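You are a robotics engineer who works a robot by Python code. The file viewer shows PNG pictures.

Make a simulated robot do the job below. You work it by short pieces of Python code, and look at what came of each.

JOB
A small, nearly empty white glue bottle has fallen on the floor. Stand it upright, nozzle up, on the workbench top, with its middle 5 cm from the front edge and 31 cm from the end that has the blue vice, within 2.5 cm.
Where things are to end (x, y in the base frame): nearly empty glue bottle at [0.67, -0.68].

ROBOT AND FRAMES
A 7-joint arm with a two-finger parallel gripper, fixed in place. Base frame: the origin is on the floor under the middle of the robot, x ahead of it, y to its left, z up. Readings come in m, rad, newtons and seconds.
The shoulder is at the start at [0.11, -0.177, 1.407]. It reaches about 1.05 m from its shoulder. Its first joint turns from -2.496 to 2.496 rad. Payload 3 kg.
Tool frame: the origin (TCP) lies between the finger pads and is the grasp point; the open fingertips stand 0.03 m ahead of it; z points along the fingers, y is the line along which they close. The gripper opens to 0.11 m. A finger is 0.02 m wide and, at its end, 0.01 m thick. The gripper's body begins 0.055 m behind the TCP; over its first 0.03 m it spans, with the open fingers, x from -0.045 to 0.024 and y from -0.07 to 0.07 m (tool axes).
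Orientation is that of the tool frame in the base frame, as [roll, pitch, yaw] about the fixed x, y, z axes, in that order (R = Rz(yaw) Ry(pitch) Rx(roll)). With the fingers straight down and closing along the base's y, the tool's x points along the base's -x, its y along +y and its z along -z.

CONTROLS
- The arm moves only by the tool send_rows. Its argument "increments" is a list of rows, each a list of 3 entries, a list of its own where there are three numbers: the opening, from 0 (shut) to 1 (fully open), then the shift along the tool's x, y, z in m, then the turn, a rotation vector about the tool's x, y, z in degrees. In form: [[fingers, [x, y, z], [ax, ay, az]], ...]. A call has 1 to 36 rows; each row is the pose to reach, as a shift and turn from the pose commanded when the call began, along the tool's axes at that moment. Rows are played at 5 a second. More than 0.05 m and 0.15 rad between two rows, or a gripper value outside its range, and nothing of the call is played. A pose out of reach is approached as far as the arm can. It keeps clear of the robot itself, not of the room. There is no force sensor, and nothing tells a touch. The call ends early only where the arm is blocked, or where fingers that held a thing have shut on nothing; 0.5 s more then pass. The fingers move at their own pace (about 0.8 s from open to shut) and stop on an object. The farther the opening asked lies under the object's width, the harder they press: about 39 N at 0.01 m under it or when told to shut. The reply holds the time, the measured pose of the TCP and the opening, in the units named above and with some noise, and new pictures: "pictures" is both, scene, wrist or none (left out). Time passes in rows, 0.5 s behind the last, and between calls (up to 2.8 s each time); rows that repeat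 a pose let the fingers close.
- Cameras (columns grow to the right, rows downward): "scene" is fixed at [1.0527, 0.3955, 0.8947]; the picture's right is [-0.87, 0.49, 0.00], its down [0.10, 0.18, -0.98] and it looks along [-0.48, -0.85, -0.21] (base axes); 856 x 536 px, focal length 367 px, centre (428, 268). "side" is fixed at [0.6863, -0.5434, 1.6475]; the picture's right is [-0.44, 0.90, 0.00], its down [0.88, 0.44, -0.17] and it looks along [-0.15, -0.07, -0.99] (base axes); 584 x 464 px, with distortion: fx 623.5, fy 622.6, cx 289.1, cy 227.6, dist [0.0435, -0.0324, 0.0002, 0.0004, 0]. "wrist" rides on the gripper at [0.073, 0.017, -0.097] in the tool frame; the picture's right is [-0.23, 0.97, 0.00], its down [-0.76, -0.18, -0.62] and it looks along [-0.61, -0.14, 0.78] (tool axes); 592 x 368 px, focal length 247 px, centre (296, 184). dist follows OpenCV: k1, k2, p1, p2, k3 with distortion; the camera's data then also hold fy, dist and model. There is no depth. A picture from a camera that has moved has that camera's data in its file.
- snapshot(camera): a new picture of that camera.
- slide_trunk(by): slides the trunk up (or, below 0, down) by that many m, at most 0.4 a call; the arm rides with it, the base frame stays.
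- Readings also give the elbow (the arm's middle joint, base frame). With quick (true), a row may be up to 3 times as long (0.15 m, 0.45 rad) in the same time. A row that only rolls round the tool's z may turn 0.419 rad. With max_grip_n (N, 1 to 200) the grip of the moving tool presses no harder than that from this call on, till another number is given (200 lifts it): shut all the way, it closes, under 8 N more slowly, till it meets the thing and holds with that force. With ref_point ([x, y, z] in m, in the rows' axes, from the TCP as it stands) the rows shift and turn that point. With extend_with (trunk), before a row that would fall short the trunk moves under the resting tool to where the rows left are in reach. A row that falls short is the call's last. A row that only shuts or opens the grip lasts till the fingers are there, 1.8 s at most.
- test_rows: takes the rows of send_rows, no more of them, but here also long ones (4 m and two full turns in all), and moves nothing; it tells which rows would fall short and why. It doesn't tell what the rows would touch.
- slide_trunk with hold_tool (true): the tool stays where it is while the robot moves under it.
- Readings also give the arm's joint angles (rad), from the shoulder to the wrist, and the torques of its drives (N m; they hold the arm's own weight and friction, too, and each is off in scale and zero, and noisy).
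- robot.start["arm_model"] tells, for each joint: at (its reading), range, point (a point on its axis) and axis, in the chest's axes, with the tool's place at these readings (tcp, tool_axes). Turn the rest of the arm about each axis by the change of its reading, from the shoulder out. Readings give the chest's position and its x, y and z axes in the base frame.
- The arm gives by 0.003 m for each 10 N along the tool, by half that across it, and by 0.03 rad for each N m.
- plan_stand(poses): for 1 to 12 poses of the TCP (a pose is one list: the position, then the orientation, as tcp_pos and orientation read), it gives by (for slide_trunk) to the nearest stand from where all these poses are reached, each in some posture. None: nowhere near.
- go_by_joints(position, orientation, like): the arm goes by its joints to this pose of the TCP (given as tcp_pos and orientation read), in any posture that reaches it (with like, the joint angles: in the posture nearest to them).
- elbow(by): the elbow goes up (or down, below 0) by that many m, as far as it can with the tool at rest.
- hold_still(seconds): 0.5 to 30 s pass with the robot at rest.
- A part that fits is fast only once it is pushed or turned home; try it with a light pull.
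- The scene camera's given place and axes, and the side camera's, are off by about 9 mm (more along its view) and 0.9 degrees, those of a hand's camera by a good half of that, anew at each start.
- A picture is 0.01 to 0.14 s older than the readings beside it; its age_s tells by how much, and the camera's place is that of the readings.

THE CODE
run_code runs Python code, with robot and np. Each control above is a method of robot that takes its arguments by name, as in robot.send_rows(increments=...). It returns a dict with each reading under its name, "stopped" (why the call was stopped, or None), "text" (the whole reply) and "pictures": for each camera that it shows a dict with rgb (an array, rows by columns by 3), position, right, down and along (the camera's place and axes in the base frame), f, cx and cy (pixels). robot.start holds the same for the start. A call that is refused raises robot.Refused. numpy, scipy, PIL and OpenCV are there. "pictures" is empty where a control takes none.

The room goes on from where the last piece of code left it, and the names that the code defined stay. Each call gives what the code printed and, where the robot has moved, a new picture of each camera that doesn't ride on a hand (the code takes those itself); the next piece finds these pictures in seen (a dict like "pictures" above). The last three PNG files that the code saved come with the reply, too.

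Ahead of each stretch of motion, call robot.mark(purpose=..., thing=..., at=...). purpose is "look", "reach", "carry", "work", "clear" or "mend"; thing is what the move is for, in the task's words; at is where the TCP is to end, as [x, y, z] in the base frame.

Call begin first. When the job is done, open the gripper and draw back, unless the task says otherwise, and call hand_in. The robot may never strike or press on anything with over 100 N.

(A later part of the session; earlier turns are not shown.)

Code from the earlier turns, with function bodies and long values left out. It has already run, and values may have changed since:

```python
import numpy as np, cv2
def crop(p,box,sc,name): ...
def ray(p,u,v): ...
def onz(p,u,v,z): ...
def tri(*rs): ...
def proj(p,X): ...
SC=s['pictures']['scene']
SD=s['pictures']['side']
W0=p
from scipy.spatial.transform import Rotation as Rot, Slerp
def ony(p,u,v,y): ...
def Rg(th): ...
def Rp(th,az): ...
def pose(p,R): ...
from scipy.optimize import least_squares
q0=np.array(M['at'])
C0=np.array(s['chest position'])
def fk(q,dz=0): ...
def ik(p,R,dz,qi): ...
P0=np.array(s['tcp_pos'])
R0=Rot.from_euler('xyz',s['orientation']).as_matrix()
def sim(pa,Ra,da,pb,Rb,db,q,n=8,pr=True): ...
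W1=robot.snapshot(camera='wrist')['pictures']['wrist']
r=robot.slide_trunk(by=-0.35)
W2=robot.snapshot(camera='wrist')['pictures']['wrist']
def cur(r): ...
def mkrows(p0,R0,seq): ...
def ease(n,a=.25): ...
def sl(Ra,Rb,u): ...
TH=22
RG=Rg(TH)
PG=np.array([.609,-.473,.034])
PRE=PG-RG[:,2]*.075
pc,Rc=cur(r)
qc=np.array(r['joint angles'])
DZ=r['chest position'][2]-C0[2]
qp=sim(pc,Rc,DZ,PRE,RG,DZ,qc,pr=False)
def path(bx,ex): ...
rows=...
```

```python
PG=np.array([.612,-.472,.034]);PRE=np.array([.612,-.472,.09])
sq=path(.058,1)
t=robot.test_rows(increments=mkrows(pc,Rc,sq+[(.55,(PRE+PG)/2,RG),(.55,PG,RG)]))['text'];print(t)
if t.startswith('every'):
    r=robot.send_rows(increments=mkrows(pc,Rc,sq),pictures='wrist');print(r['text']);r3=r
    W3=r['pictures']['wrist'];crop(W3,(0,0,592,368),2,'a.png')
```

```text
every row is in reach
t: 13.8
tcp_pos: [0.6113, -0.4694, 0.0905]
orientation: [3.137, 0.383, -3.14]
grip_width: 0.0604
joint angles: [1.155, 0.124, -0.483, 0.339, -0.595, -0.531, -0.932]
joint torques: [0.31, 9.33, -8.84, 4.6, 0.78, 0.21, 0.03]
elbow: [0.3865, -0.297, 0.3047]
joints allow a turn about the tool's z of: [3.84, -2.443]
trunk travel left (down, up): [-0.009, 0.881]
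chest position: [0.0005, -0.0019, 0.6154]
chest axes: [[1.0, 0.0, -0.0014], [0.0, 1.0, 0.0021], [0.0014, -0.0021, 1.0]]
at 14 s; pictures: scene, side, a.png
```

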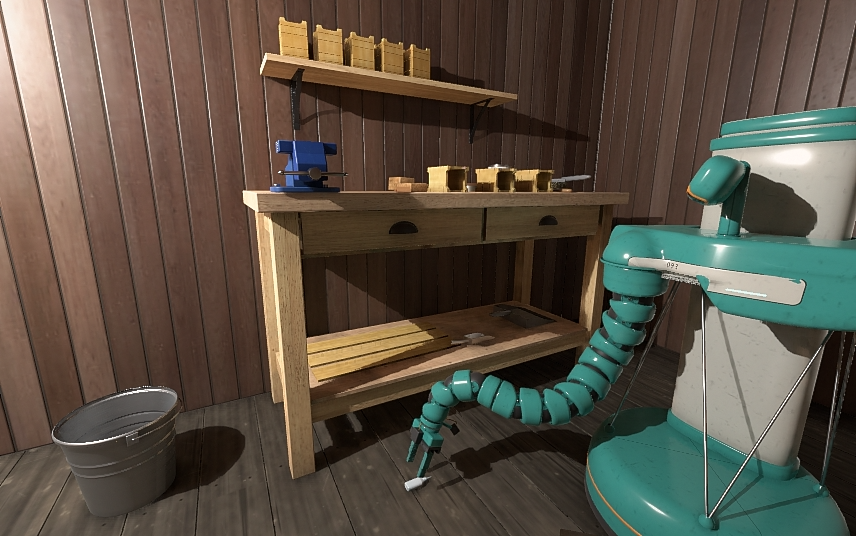

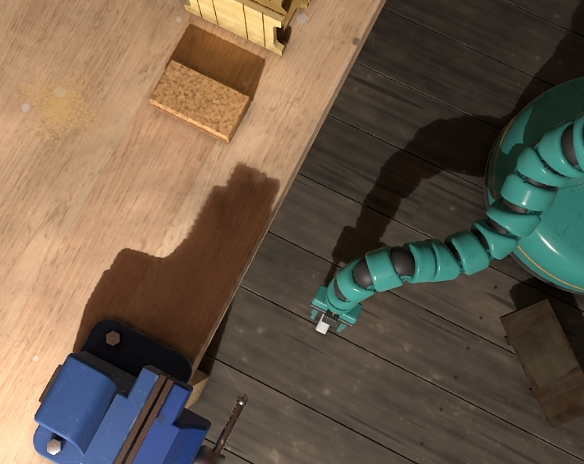

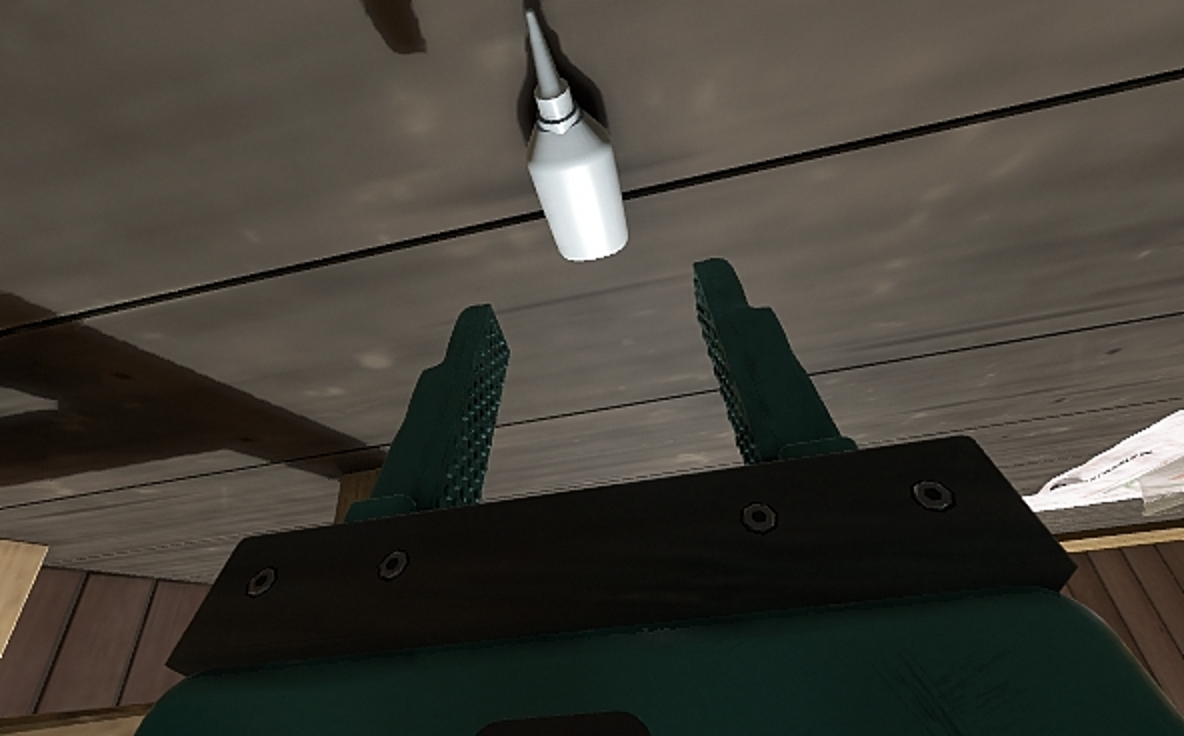

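```python
S3=dict(seen)
p3,R3=cur(r3)
camT=R3.T@(W3['position']-p3);camR=R3.T@np.c_[W3['right'],W3['down'],W3['along']];print(camT)
def adj(p,x):
    Rm=np.c_[p['right'],p['down'],p['along']];q=dict(p);q['position']=p['position']+Rm@x[:3]
    Rm=Rm@Rot.from_rotvec(x[3:6]).as_matrix();q['right'],q['down'],q['along']=Rm.T;return q
WT=dict(position=camT,right=camR[:,0],down=camR[:,1],along=camR[:,2],f=W3['f'],cx=296.,cy=184.)
fing=[((.01,-.0549,.03),(415,319)),((-.01,-.0549,.03),(439,366)),((.01,.0549,.03),(781,246)),((-.01,.0549,.03),(780,302)),((.01,-.0302,.03),(489,304)),((-.01,-.0302,.03),(510,352)),((.01,.0302,.03),(694,263))]
for X,u in fing: print(proj(WT,X)*2,u)
pts=[[(W0,(768,97)),(W1,(826,137)),(W2,(938,214))],[(W0,(472,155)),(W1,(438,210)),(W2,(376,307))],[(W0,(842,43)),(W1,(929,70)),(W2,(1108,120))]]
lines=[[(W3,(0,333)),(W3,(530,216)),(W3,(1180,74)),(W2,(135,147)),(W2,(680,1)),(W1,(328,78)),(W1,(600,2))],[(W3,(1180,313)),(W3,(0,511)),(W3,(600,408)),(W2,(250,300)),(W2,(1180,98)),(W1,(385,196)),(W1,(1180,3))]]
def res(x):
    o=[x[:3]/.004,x[3:6]/.007]
    c=adj(WT,x)
    for X,u in fing:o.append((proj(c,X)*2-u)/3)
    for i,L in enumerate(pts):
        for W,u in L:o.append((proj(adj(W,x),[x[6+2*i],x[7+2*i],0])*2-u)/2)
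    for i,L in enumerate(lines):
        for W,u in L:
            c=adj(W,x);X=onz(c,u[0]/2,u[1]/2,0);X[0]=x[12+i];o.append([(proj(c,X)[1]*2-u[1])/2])
    return np.concatenate(o)
x0=np.r_[np.zeros(6),np.concatenate([onz(L[0][0],L[0][1][0]/2,L[0][1][1]/2,0)[:2] for L in pts]),.63,.8]
so=least_squares(res,x0,loss='soft_l1');XW=so.x;print(XW,np.round(so.fun,1))
for c in(W3,adj(W3,XW)):
    print([ (n,onz(c,u/2,v/2,.0135)) for n,u,v in[('tip',530,12),('shL',528,166),('shR',612,148),('bL',561,254),('bR',628,240)]])
crop(W3,(230,0,350,140),7,'a.png')
crop(S3['scene'],(385,410,475,500),10,'b.png')
```

```text
[ 0.073   0.0171 -0.0972]
[406.3867 306.5442] (415, 319)
[434.5413 358.1727] (439, 366)
[783.4238 226.2188] (781, 246)
[782.9606 290.2033] (780, 302)
[484.0642 289.9955] (489, 304)
[506.834  344.0699] (510, 352)
[691.0154 245.9058] (694, 263)
[-0.0023 -0.0039 -0.0047 -0.0054  0.0098 -0.0062  0.9076  0.0261  0.8782
 -0.678   0.8389  0.1798  0.6379  0.8302] [-0.6 -1.  -1.2 -0.8  1.4 -0.9 -0.3 -0.6  0.5  0.2 -0.2 -0.7 -0.2  0.8
  0.4 -0.7  0.4  0.5 -0.9 -0.4  0.3 -0.3 -0.4  0.5  0.1 -0.2  0.7 -0.3
 -0.2  0.2 -0.2  0.1 -0.2  0.5 -0.7  0.3  0.6 -0.3  0.7  0.7 -0.3  0.
 -1.9  0.2  0.3  0.9 -0.2  1.2 -0.4 -1.3 -0.4  0.5]
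[('tip', array([ 0.5675, -0.469 ,  0.0135])), ('shL', array([ 0.61  , -0.4837,  0.0135])), ('shR', array([ 0.611 , -0.4558,  0.0135])), ('bL', array([ 0.6529, -0.4842,  0.0135])), ('bR', array([ 0.6533, -0.4568,  0.0135]))]
[('tip', array([ 0.5618, -0.4693,  0.0135])), ('shL', array([ 0.6045, -0.4836,  0.0135])), ('shR', array([ 0.6051, -0.4557,  0.0135])), ('bL', array([ 0.6475, -0.4836,  0.0135])), ('bR', array([ 0.6475, -0.4563,  0.0135]))]
at 14 s; pictures: a.png, b.png
```

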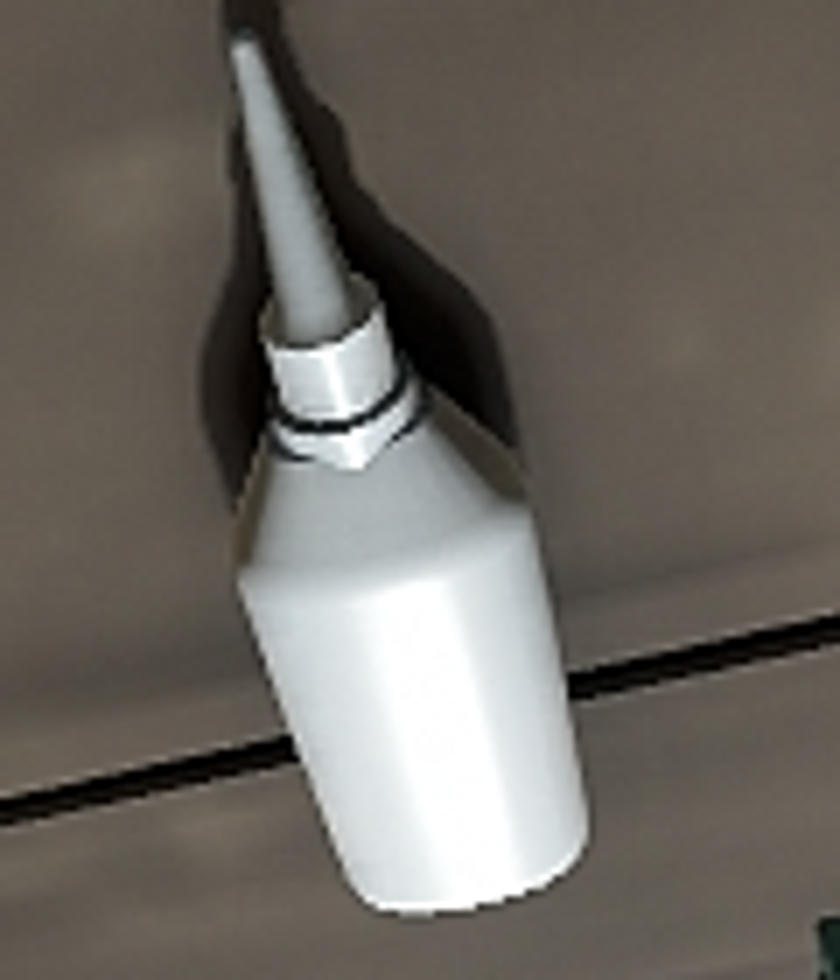

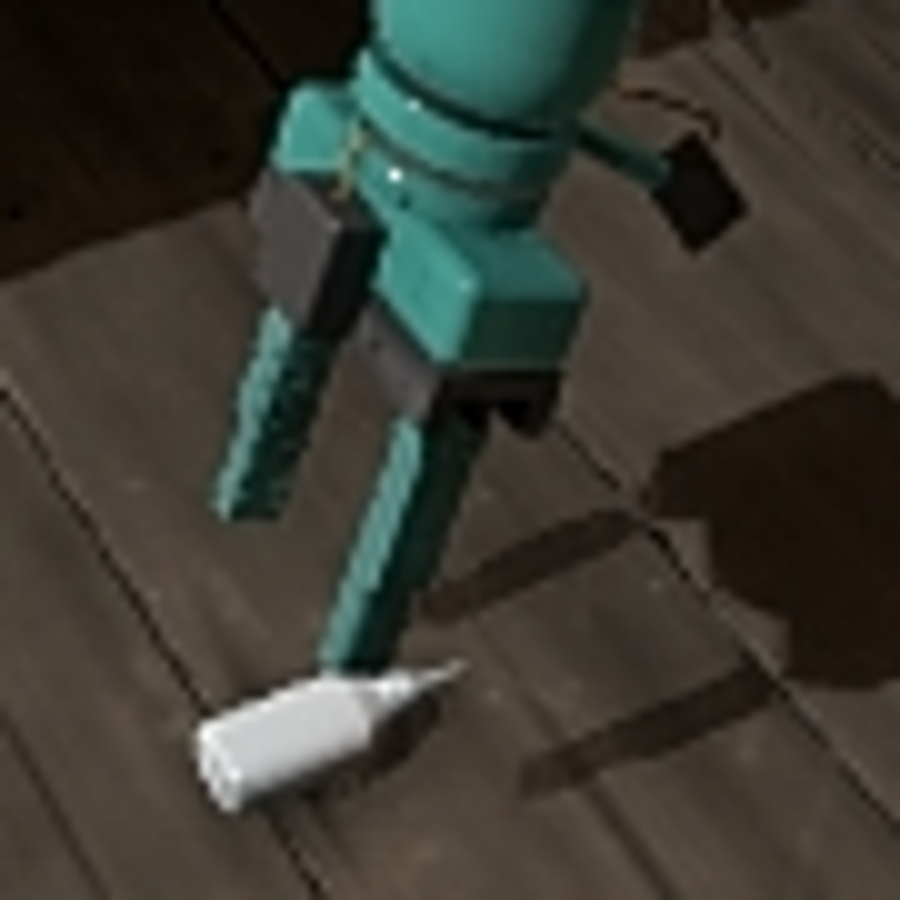

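```python
def est(n=8):
    P=[];Q=[]
    for i in range(n):
        w=robot.snapshot(camera='wrist')['pictures']['wrist']
        R=np.c_[w['right'],w['down'],w['along']]@camR.T;Q.append(R);P.append(w['position']-R@camT)
    return np.mean(P,0),Rot.from_matrix(Q).mean().as_matrix(),np.std(P,0)
pc,Rc,sd=est();print(pc,sd,Rot.from_matrix(Rc).as_euler('xyz'))
PG=np.array([.6135,-.4698,.035])
sq=[(.55-.1*u,pc+(PG-pc)*u,sl(Rc,RG,u)) for u in ease(5,.4)]
t=robot.test_rows(increments=mkrows(pc,Rc,sq))['text'];print(t)
if t.startswith('every'):
    robot.mark(purpose='reach',thing='nearly empty glue bottle',at=PG.tolist())
    r=robot.send_rows(increments=mkrows(pc,Rc,sq+[(0,PG,RG)]),max_grip_n=14,pictures='wrist');print(r['text']);r4=r
    W4=r['pictures']['wrist'];crop(W4,(0,0,592,368),2,'a.png')
    crop(robot.snapshot(camera='scene')['pictures']['scene'],(385,420,475,510),10,'b.png')
```

```text
[ 0.6113 -0.4694  0.0905] [0. 0. 0.] [ 3.137  0.383 -3.14 ]
every row is in reach
t: 17.6
tcp_pos: [0.6135, -0.4732, 0.0353]
orientation: [-3.135, 0.388, 3.141]
grip_width: 0.0279
joint angles: [1.216, 0.126, -0.443, 0.281, -0.511, -0.464, -0.888]
joint torques: [-0.12, 8.26, -8.98, 3.6, 0.63, -0.01, -0.02]
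elbow: [0.3763, -0.3125, 0.279]
joints allow a turn about the tool's z of: [3.84, -2.443]
trunk travel left (down, up): [-0.009, 0.881]
chest position: [0.0004, -0.0019, 0.6153]
chest axes: [[1.0, 0.0, -0.0013], [0.0, 1.0, 0.0021], [0.0013, -0.0021, 1.0]]
at 18 s; pictures: scene, side, a.png, b.png
```

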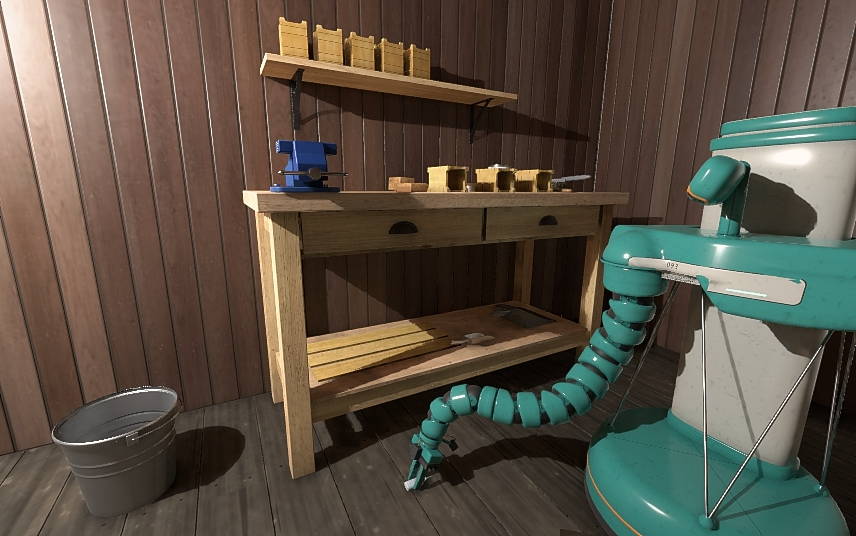

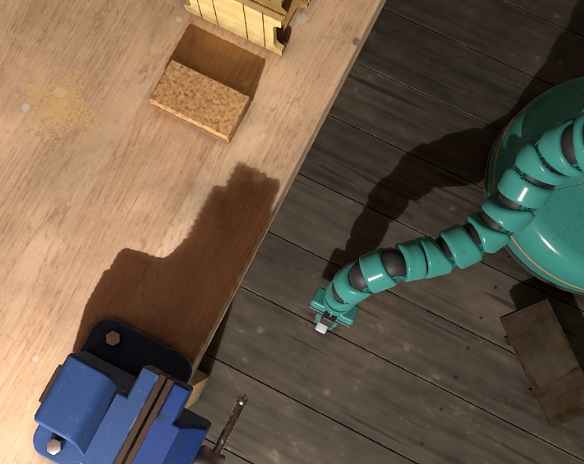

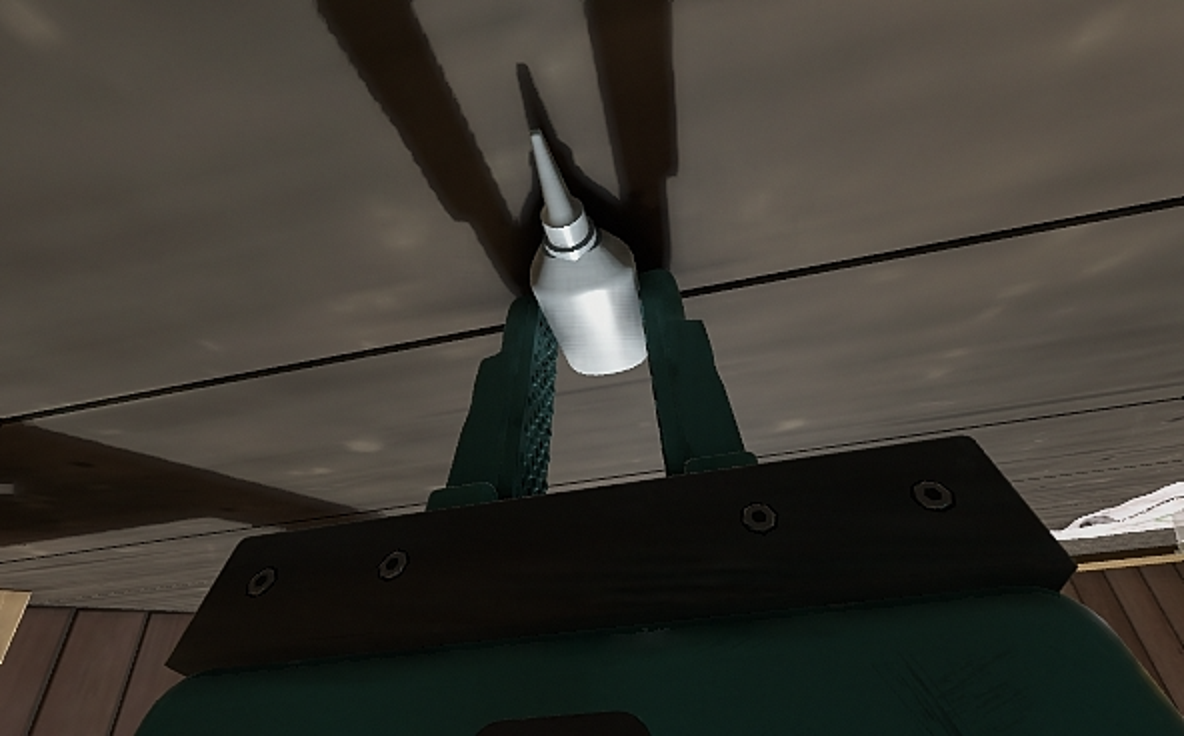

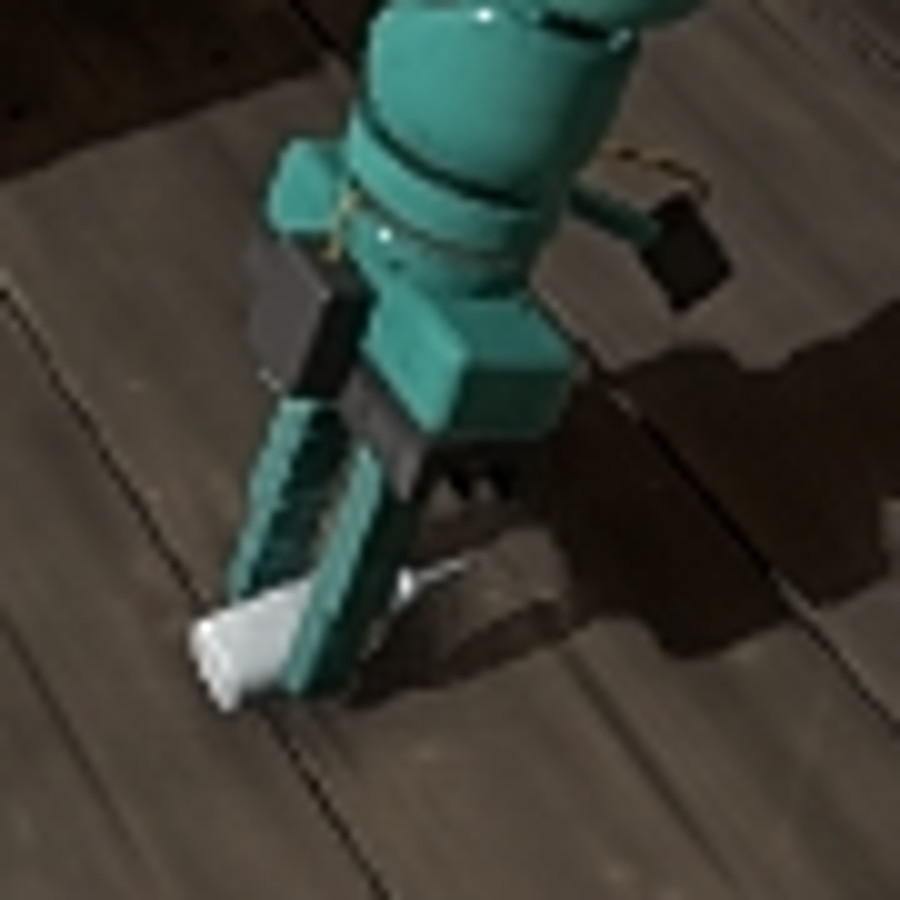

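```python
S4=dict(seen)
p4,R4=cur(r4);c=adj(W4,XW)
print([ (n,onz(c,u/2,v/2,.014)) for n,u,v in[('tip',535,131),('shL',531,284),('shR',637,263),('bL',572,366),('bR',648,352)]])
nT=R4.T@np.array([-1.,0,0]);nT[1]=0;nT/=np.linalg.norm(nT)
bT=R4.T@(np.array([.649,-.473,.014])-p4);bT[1]=0;print(nT,bT)
def Rup(azd):
    a=np.radians(azd);f=np.array([np.cos(a),np.sin(a),0]);up=np.array([0,0,1.]);y=np.cross(f,up)
    yT=np.array([0,1.,0]);yT=yT-nT*(yT@nT);yT/=np.linalg.norm(yT)
    return np.c_[up,y,f]@np.c_[nT,yT,np.cross(nT,yT)].T
print(Rup(-45), np.degrees(Rot.from_matrix(RG.T@Rup(-45)).as_rotvec()))
q4=np.array(r4['joint angles'])
np.random.seed(0)
for az in(-35,-50,-65):
  for dz in(0,-.1,-.2,-.3):
    R=Rup(az);p=np.array([.67,-.68,.88])-R@bT
    for q7 in(-2.6,2.4):
        qi=q4.copy();qi[6]=q7
        q,e=ik(p,R,dz,qi);print(az,dz,q,round(e,4),fk(q,dz)[2][3])
```

```text
[('tip', array([ 0.5586, -0.4697,  0.014 ])), ('shL', array([ 0.5998, -0.4836,  0.014 ])), ('shR', array([ 0.5998, -0.456 ,  0.014 ])), ('bL', array([ 0.6449, -0.4837,  0.014 ])), ('bR', array([ 0.6443, -0.4579,  0.014 ]))]
[ 0.9257  0.     -0.3783] [-0.0248  0.      0.0331]
[[ 0.2675 -0.7071  0.6545]
 [-0.2675 -0.7071 -0.6545]
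 [ 0.9257  0.     -0.3783]] [  55.4428   41.6738 -131.3478]
-35 0 [ 1.6699  0.2077 -0.6137  0.0826 -1.0029 -0.1072 -3.002 ] 0.0 [ 0.3608 -0.4563  1.1065]
-35 0 [ 1.4213  0.1407 -0.431   0.3463 -0.0296 -0.3148  2.3278] 0.0 [ 0.3753 -0.3937  1.006 ]
-35 -0.1 [ 1.6775  0.3553 -0.6283  0.0403 -0.6659 -0.1345 -2.9093] 0.0372 [ 0.3566 -0.5003  1.088 ]
-35 -0.1 [ 1.4354  0.1518 -0.5701  0.4042 -0.3003 -0.4018  2.3245] 0.0 [ 0.4078 -0.3742  0.965 ]
-35 -0.2 [ 1.3164  0.6188 -0.412  -0.1762  0.0905  0.0363 -3.002 ] 0.0002 [ 0.4207 -0.4843  1.17  ]
-35 -0.2 [ 1.3881  0.2197 -0.6283  0.4389 -0.4918 -0.4797  2.4326] 0.0 [ 0.4307 -0.3759  0.9176]
-35 -0.3 [ 1.7141  0.6458 -0.6283  0.0114  0.1125 -0.1917 -2.8651] 0.0343 [ 0.3473 -0.4908  1.0576]
-35 -0.3 [ 1.3657  0.3159 -0.6283  0.4446 -0.5667 -0.5533  2.617 ] 0.0 [ 0.4416 -0.4003  0.8659]
-50 0 [ 1.4183  0.1595 -0.5725  0.2226 -1.0833 -0.1734 -3.002 ] 0.0001 [ 0.4122 -0.3727  1.0691]
-50 0 [ 1.2205  0.161  -0.4269  0.3538 -0.5117 -0.2652  2.8507] 0.0 [ 0.4169 -0.3515  1.0142]
-50 -0.1 [ 1.3731  0.2042 -0.6283  0.2553 -1.1341 -0.2528 -3.002 ] 0.0273 [ 0.4324 -0.3647  1.0108]
-50 -0.1 [ 1.2388  0.1813 -0.5406  0.411  -0.6477 -0.3513  2.7147] 0.0 [ 0.4415 -0.3362  0.9658]
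-50 -0.2 [ 1.2961  0.2891 -0.6283  0.2923 -1.0731 -0.3618 -3.002 ] 0.0471 [ 0.4542 -0.3693  0.9515]
-50 -0.2 [ 1.2246  0.2447 -0.6073  0.4338 -0.8159 -0.4262  2.7292] 0.0 [ 0.4608 -0.3378  0.9216]
-50 -0.3 [ 1.3144  0.3866 -0.6283  0.3081 -0.9321 -0.4689 -3.002 ] 0.0465 [ 0.4562 -0.3967  0.9062]
-50 -0.3 [ 1.2297  0.333  -0.6271  0.4276 -0.9085 -0.5015  2.8373] 0.0 [ 0.47   -0.3577  0.875 ]
-65 0 [ 0.8415  0.2203 -0.2585  0.3117 -0.9955 -0.2946 -2.5745] 0.0 [ 0.4581 -0.3243  1.0043]
-65 0 [ 1.1899  0.1421 -0.4793  0.375  -0.7793 -0.2581  3.002 ] 0.0483 [ 0.4291 -0.3149  1.0245]
-65 -0.1 [ 0.981   0.2351 -0.4239  0.3757 -1.0375 -0.3557 -2.9457] 0.0 [ 0.4758 -0.3152  0.9557]
-65 -0.1 [ 1.0788  0.2006 -0.4954  0.4233 -0.9076 -0.3516  3.002 ] 0.0311 [ 0.4623 -0.3062  0.9586]
-65 -0.2 [ 1.1159  0.2777 -0.5862  0.3612 -1.2367 -0.3923 -3.002 ] 0.0 [ 0.4811 -0.3181  0.932 ]
-65 -0.2 [ 0.9597  0.2808 -0.4476  0.4559 -0.9663 -0.4558  3.002 ] 0.0199 [ 0.4953 -0.3176  0.8931]
-65 -0.3 [ 1.1547  0.3562 -0.622   0.3534 -1.2461 -0.4683 -3.002 ] 0.0 [ 0.4846 -0.3371  0.8871]
-65 -0.3 [ 0.8654  0.3644 -0.3646  0.4644 -0.9571 -0.5511  3.002 ] 0.0149 [ 0.5232 -0.3451  0.8418]
at 18 s; pictures: none, as the robot has not moved
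```

```python
print(est(2), R4.T@(W4['position']-p4))
CT=adj(WT,XW)
def ontool(u,v,y):
    o,d=ray(CT,u/2,v/2);return o+d*(y-o[1])/d[1]
for X in[(.01,-.014,.03),(.01,.014,.03),(-.01,-.014,.03)]:print(proj(CT,X)*2)
for L in (0,.044,.088): print(L,proj(CT,bT+nT*L)*2)
crop(W4,(230,50,370,200),7,'a.png')
def bez(P,u):
    P=[np.array(a,float) for a in P]
    while len(P)>1:P=[a*(1-u)+b*u for a,b in zip(P[:-1],P[1:])]
    return P[0]
DZ=r4['chest position'][2]-C0[2]
for az in(-60,-70,-80):
  for up in(.75,.68,.6,.5):
    R=Rup(az);pp=np.array([.67,-.68,.88-up])-R@bT
    mid=np.array([.67,-.5,pp[2]+.05])
    sq=[(0,bez([PG,PG+[0,0,.12],mid],u),sl(RG,R,max(0,(u-.15)/.85))) for u in np.linspace(0,1,15)[1:]]
    sq+=[(0,mid+(pp+[0,0,.04]-mid)*u,R) for u in(.25,.5,.75,1)]+[(0,pp,R),(0,pp-R[:,2]*.08,R)]
    print(az,up,robot.test_rows(increments=mkrows(PG,RG,sq))['text'])
```

```text
(array([ 0.614 , -0.4711,  0.0352]), array([[-0.9249,  0.0008,  0.3803],
       [-0.0016,  1.    , -0.006 ],
       [-0.3803, -0.0061, -0.9248]]), array([0., 0., 0.])) [ 0.0729  0.019  -0.0968]
[541.9758 291.5566]
[635.1799 272.9468]
[559.3753 344.7002]
0 [610.7219 366.1776]
0.044 [582.8094 288.1044]
0.088 [532.0278 146.0645]
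-60 0.75 every row is in reach
-60 0.68 every row is in reach
-60 0.6 every row is in reach
-60 0.5 every row is in reach
-70 0.75 every row is in reach
-70 0.68 every row is in reach
-70 0.6 every row is in reach
-70 0.5 every row is in reach
-80 0.75 every row is in reach
-80 0.68 every row is in reach
-80 0.6 every row is in reach
-80 0.5 every row is in reach
at 18 s; pictures: scene, side, a.png
```

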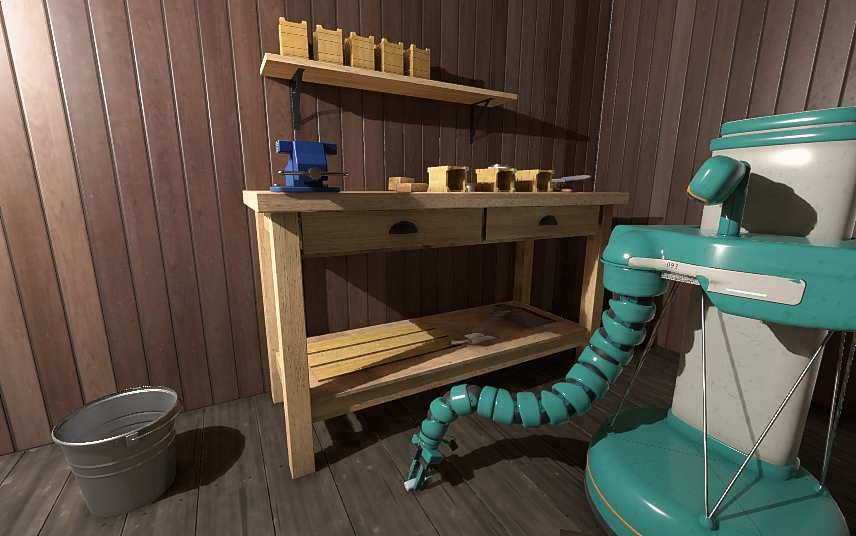

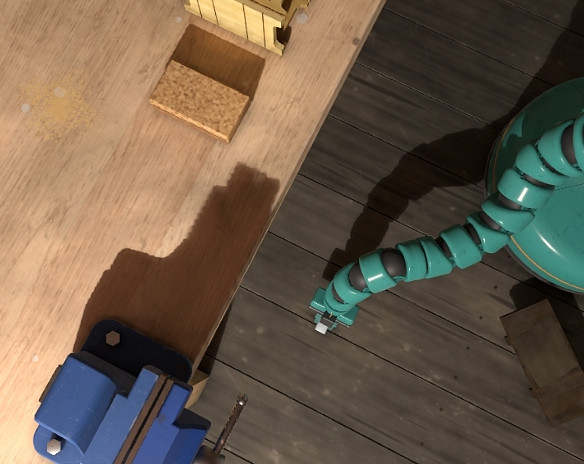

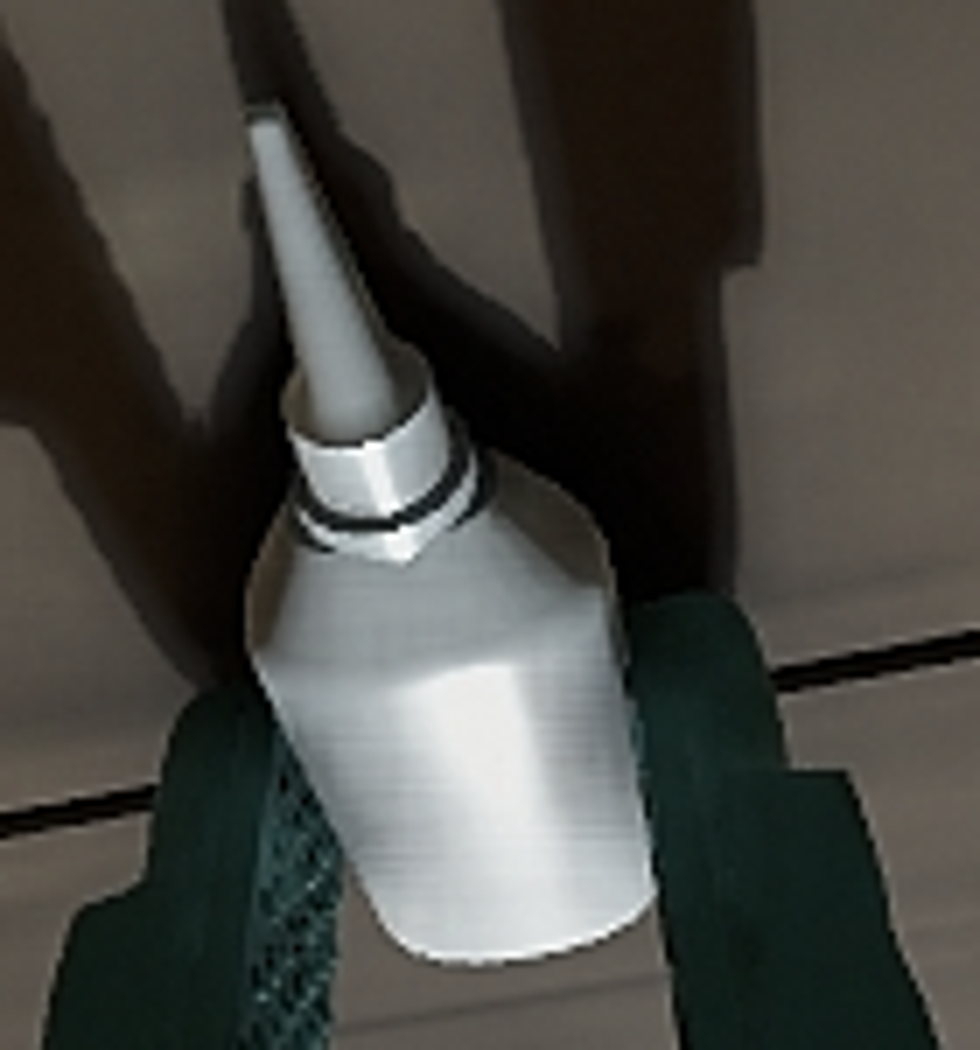

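```python
bT=R4.T@(np.array([.646,-.473,.0142])-p4);bT[1]=0
UP=.64
RP=Rup(-70);pp=np.array([.67,-.68,.88-UP])-RP@bT
mid=np.array([.65,-.5,pp[2]+.055]);print(pp,mid)
def ss(v):
    v=np.clip(v,0,1);a=.15;k=1/(1-a)
    return k*v*v/(2*a) if v<a else (1-k*(1-v)**2/(2*a) if v>1-a else k*(v-a/2))
N=22
sq=[(0,bez([PG,PG+[0,0,.16],mid],u),sl(RG,RP,ss((i+1-2)/(N-2)))) for i,u in enumerate(ease(N,.12))]
print(max(Rot.from_matrix(a[2].T@b[2]).magnitude() for a,b in zip(sq[:-1],sq[1:])))
print([round(float((p+R@bT)[2]),3) for _,p,R in sq],[round(float((p+R@(bT+nT*.088))[2]),3) for _,p,R in sq])
ex=[(0,mid+(pp+[0,0,.04]-mid)*u,RP) for u in(.25,.5,.75,1)]+[(0,pp,RP),(0,pp-RP[:,2]*.08,RP)]
t=robot.test_rows(increments=mkrows(PG,RG,sq+ex))['text'];print(t)
if t.startswith('every'):
    robot.mark(purpose='carry',thing='nearly empty glue bottle',at=(pp+[0,0,UP]).tolist())
    r=robot.send_rows(increments=mkrows(PG,RG,sq),pictures='wrist');print(r['text']);r5=r
    W5=r['pictures']['wrist'];crop(W5,(0,0,592,368),2,'a.png')
```

```text
[ 0.6628 -0.6602  0.2725] [ 0.65   -0.5     0.3275]
0.13556387710172269
[0.017, 0.026, 0.041, 0.056, 0.071, 0.085, 0.099, 0.113, 0.127, 0.141, 0.155, 0.169, 0.183, 0.197, 0.211, 0.226, 0.241, 0.255, 0.27, 0.284, 0.292, 0.295] [0.017, 0.027, 0.042, 0.06, 0.08, 0.1, 0.121, 0.142, 0.163, 0.184, 0.205, 0.225, 0.246, 0.266, 0.286, 0.304, 0.323, 0.34, 0.357, 0.372, 0.38, 0.383]
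every row is in reach
t: 22.3
tcp_pos: [0.6511, -0.4996, 0.3285]
orientation: [3.134, -1.189, -1.22]
grip_width: 0.0279
joint angles: [0.408, 0.166, -0.297, 0.433, -1.354, -0.403, -2.546]
joint torques: [0.39, 11.22, -2.16, 4.48, -1.3, 0.57, 0.02]
elbow: [0.4227, -0.1791, 0.3111]
joints allow a turn about the tool's z of: [5.411, -0.524]
trunk travel left (down, up): [-0.009, 0.881]
chest position: [0.0006, -0.0016, 0.6162]
chest axes: [[1.0, 0.0, -0.0016], [0.0, 1.0, 0.0017], [0.0016, -0.0017, 1.0]]
at 22 s; pictures: scene, side, a.png
```

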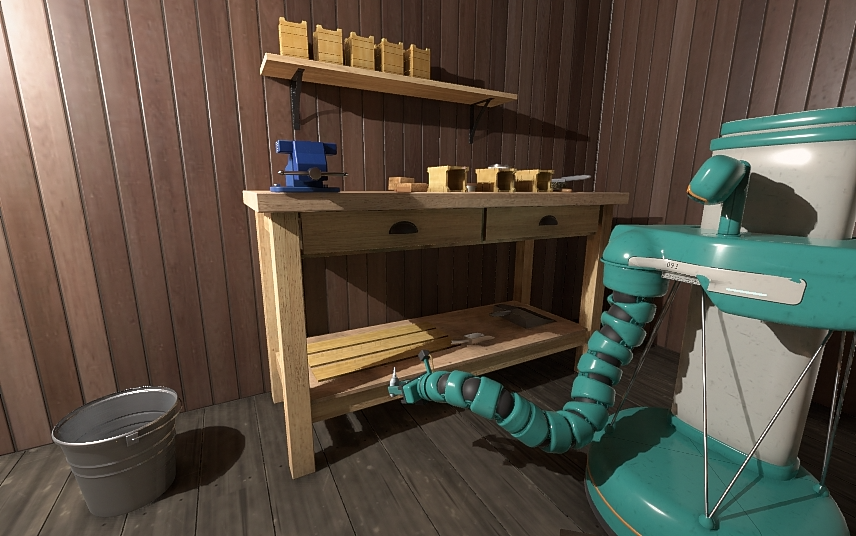

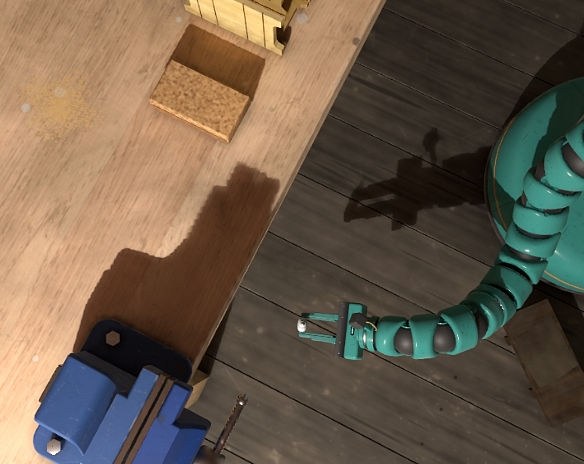

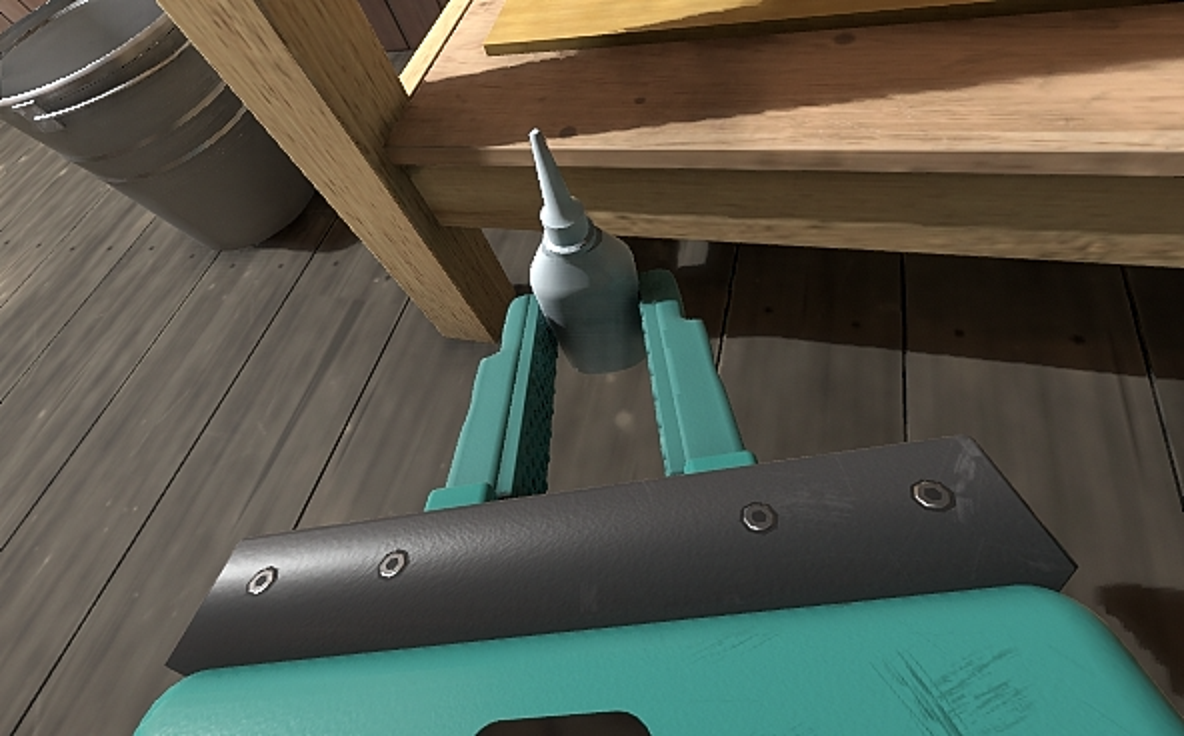

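```python
S5=dict(seen)
r=robot.slide_trunk(by=.38);r6=r;print(r['stopped'],r['tcp_pos'],r['grip_width'])
W6=robot.snapshot(camera='wrist')['pictures']['wrist']
if r['stopped'] is None:
    r=robot.slide_trunk(by=.26);r7=r;print(r['text'])
    W7=robot.snapshot(camera='wrist')['pictures']['wrist'];crop(W7,(0,0,592,368),2,'a.png')
    crop(robot.snapshot(camera='scene')['pictures']['scene'],(330,110,470,220),8,'b.png')
```

```text
None [0.651, -0.4998, 0.7055] 0.0279
t: 31.0
tcp_pos: [0.6517, -0.5002, 0.9667]
orientation: [3.139, -1.189, -1.224]
grip_width: 0.0279
joint angles: [0.407, 0.166, -0.297, 0.433, -1.354, -0.403, -2.546]
joint torques: [0.04, 11.62, -2.61, 4.39, -1.32, 0.74, -0.05]
elbow: [0.4223, -0.1792, 0.949]
trunk travel left (down, up): [-0.649, 0.241]
chest position: [0.0019, -0.002, 1.2566]
chest axes: [[1.0, 0.0, -0.0017], [0.0, 1.0, 0.0017], [0.0017, -0.0017, 1.0]]
at 31 s; pictures: scene, side, a.png, b.png
```

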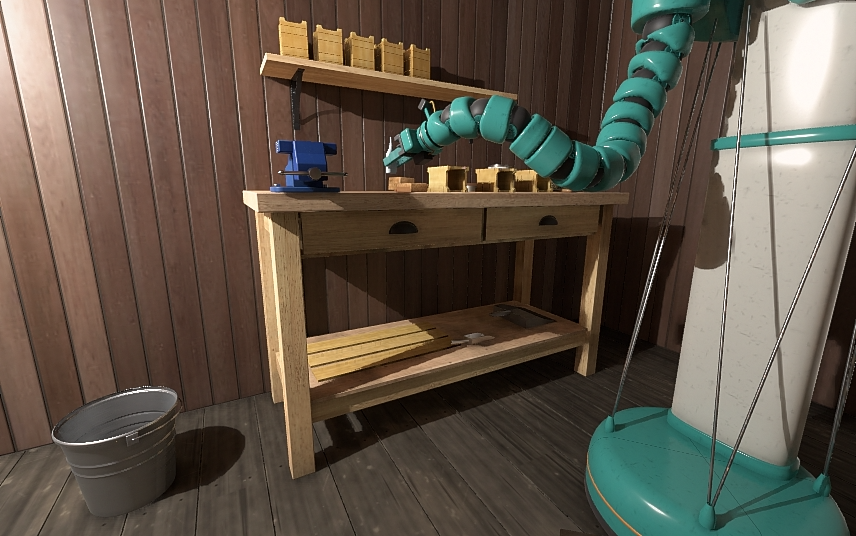

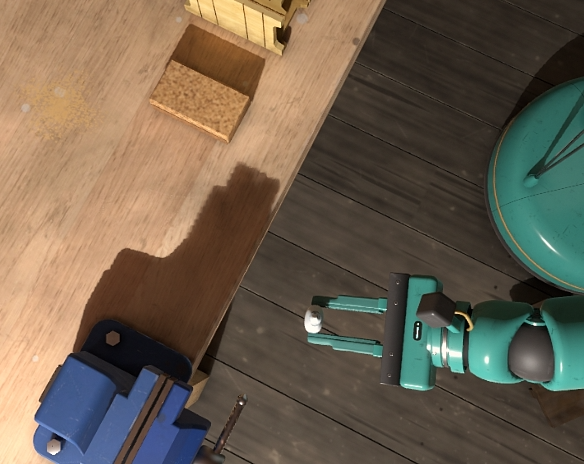

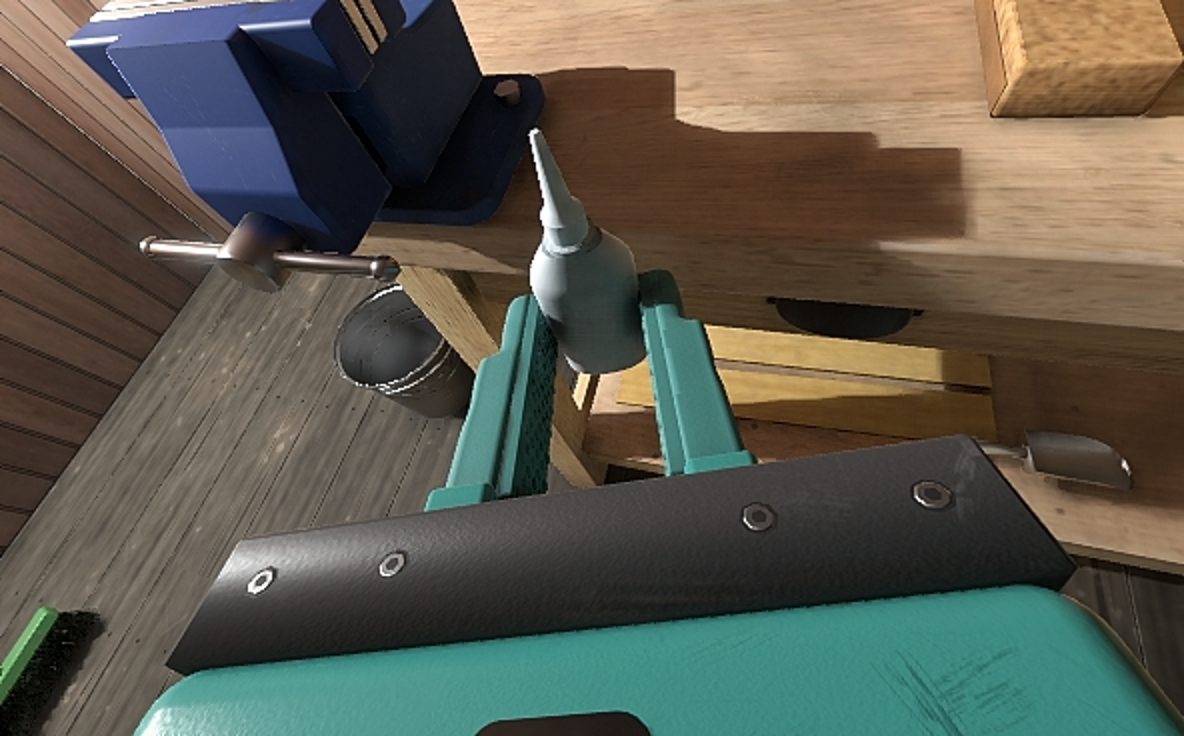

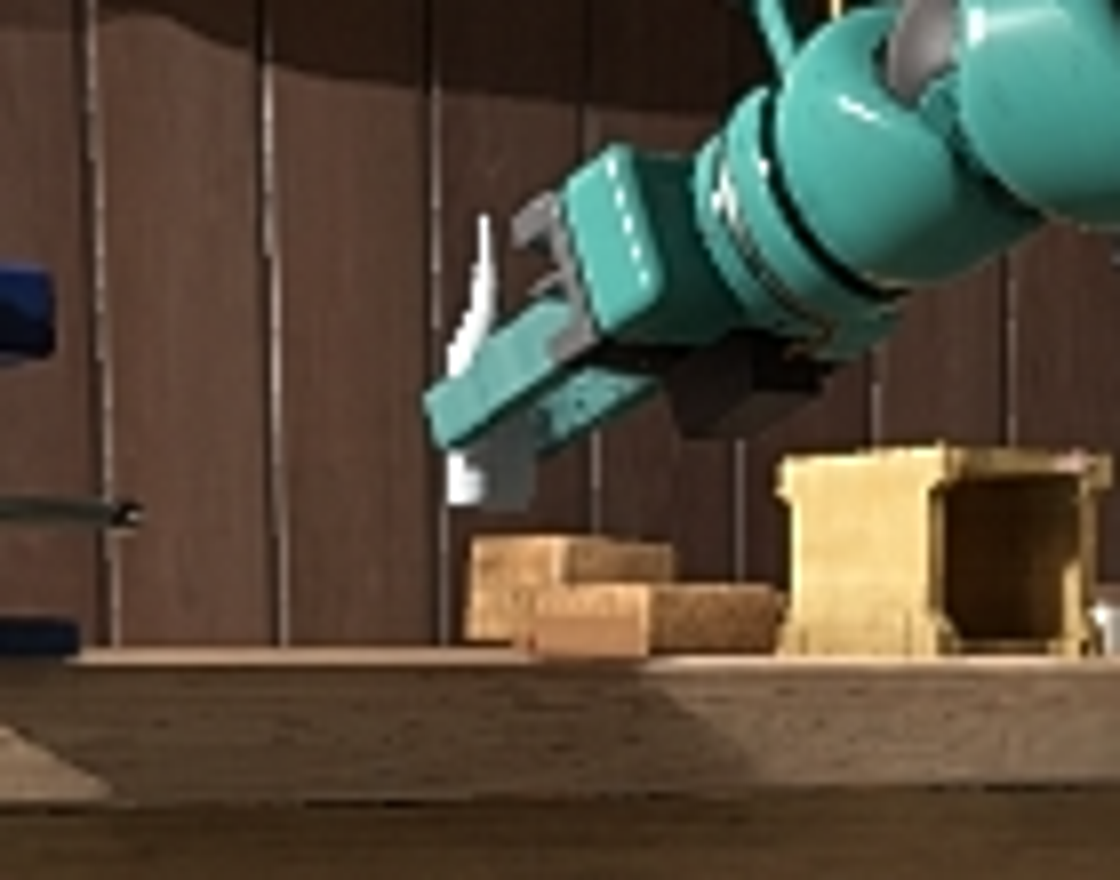

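```python
S7=dict(seen);p7,R7=cur(r7);print(est(1)[0],p7)
B=p7+R7@bT;print('base',B,'axis',R7@nT)
def sc8(u,v): return 330+u/8,110+v/8
b=ony(SC,*sc8(490,508),B[1]);t=ony(SC,*sc8(484,213),B[1]);e=ony(SC,*sc8(350,665),-.63);print('scene base',b,'tip',t,'edge',e,'gap',b[2]-e[2],'=> table',B[2]-(b[2]-e[2]))
for X in[(.01,-.024,.03),(-.01,-.024,.03)]:
    Y=p7+R7@np.array(X);print(Y,(proj(SC,Y)-[330,110])*8)
c=adj(W7,XW)
print('cork bottom',tri(ray(c,992/2,116/2),ray(SD,457/2,287/2)))
print('bolt',tri(ray(c,507/2,87/2),ray(SD,226/2,677/2),ray(adj(W0,XW),207/2,342/2)))
print('handle',tri(ray(c,385/2,268/2),ray(SD,485/2,798/2),ray(adj(W0,XW),361/2,317/2)))
print('edge',ony(c,1100/2,262/2,-.63),ony(c,800/2,242/2,-.63))
print('side pred',proj(SD,B+[0,0,.044]),proj(SD,B+[0,0,.088]))
print('bench end',[onz(adj(W0,XW),u/2,v/2,.88) for u,v in[(0,517),(250,477)]])
crop(S7['side'],(290,285,370,365),10,'a.png')
```

```text
[ 0.6524 -0.4992  0.965 ] [ 0.6517 -0.5002  0.9667]
base [ 0.6589 -0.5203  0.9343] axis [-0.0012  0.0062  1.    ]
scene base [ 0.6465 -0.5203  0.9372] tip [ 0.6466 -0.5203  1.0295] edge [ 0.6545 -0.63    0.8859] gap 0.05137310786738003 => table 0.8829593745557119
[ 0.6849 -0.5218  0.9648] [376.5179 417.2372]
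[ 0.6824 -0.5148  0.9462] [393.7382 476.1344]
cork bottom (array([ 0.5076, -0.7216,  0.8741]), [0.0034, 0.0034])
bolt (array([ 0.784 , -0.7266,  0.8971]), [0.002, 0.0013, 0.0008])
handle (array([ 0.775, -0.557,  0.924]), [0.0013, 0.0019, 0.0008])
edge [ 0.4776 -0.63    0.8708] [ 0.5984 -0.63    0.8734]
side pred [320.1588 320.453 ] [322.3357 319.4966]
bench end [array([ 0.9773, -1.2053,  0.88  ]), array([ 0.9784, -0.834 ,  0.88  ])]
at 31 s; pictures: a.png
```

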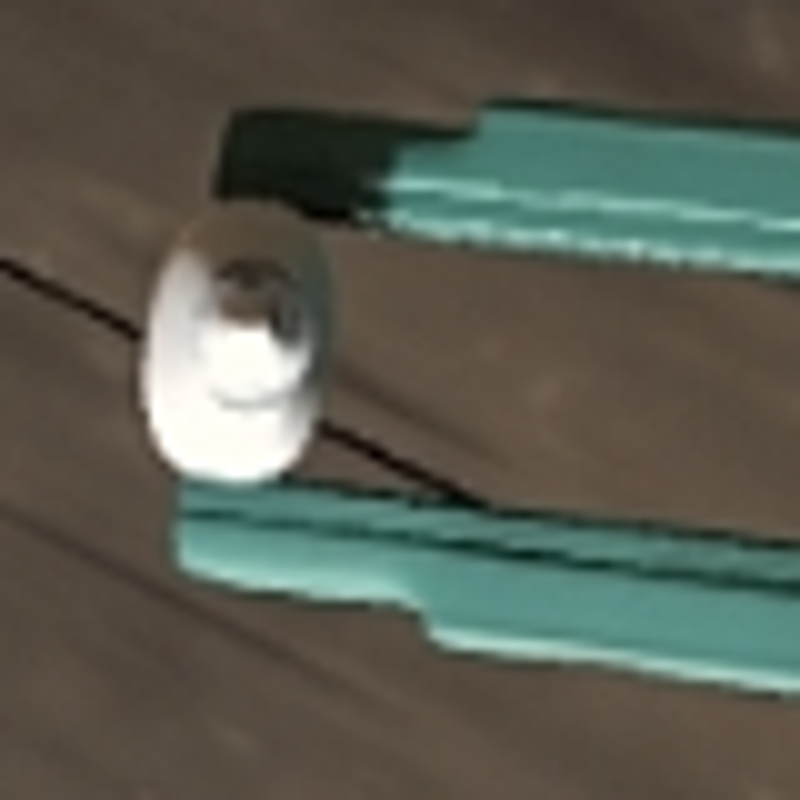

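```python
bT=R4.T@(np.array([.649,-.473,.0097])-p4);bT[1]=0
pc=np.array([.651,-.4998,.9660])
PP=np.array([.6695,-.6795,0])-RP@bT;PP[2]=pc[2]-.0514;print(PP)
HV=PP+[0,0,.013]
sq=[(0,bez([pc,[HV[0],HV[1]+.02,pc[2]],HV],u),RP) for u in ease(10,.3)]
t=robot.test_rows(increments=mkrows(pc,RP,sq+[(0,PP,RP)]))['text'];print(t)
if t.startswith('every'):
    robot.mark(purpose='carry',thing='nearly empty glue bottle',at=PP.tolist())
    r=robot.send_rows(increments=mkrows(pc,RP,sq),pictures='wrist');print(r['text']);r8=r
    W8=r['pictures']['wrist'];crop(W8,(0,0,592,368),2,'a.png')
    def avg(cam,n=6):
        L=[robot.snapshot(camera=cam)['pictures'][cam] for i in range(n)];q=dict(L[0]);q['rgb']=np.mean([a['rgb'] for a in L],0);return q
    A8=avg('scene');crop(A8,(340,145,410,205),16,'b.png')
    D8=avg('side');crop(D8,(150,230,250,320),9,'c.png')
```

```text
[ 0.6607 -0.6554  0.9146]
every row is in reach
t: 33.8
tcp_pos: [0.6585, -0.6568, 0.9299]
orientation: [3.138, -1.188, -1.226]
grip_width: 0.0279
joint angles: [0.724, 0.218, -0.222, 0.332, -1.073, -0.337, -2.47]
joint torques: [-0.33, 13.51, -2.55, 6.53, -1.46, 0.68, 0.02]
elbow: [0.4293, -0.3148, 0.9485]
joints allow a turn about the tool's z of: [5.411, -0.524]
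trunk travel left (down, up): [-0.649, 0.241]
chest position: [0.0025, -0.0031, 1.2555]
chest axes: [[1.0, 0.0, -0.0017], [0.0, 1.0, 0.0023], [0.0017, -0.0023, 1.0]]
at 34 s; pictures: scene, side, a.png, b.png, c.png
```

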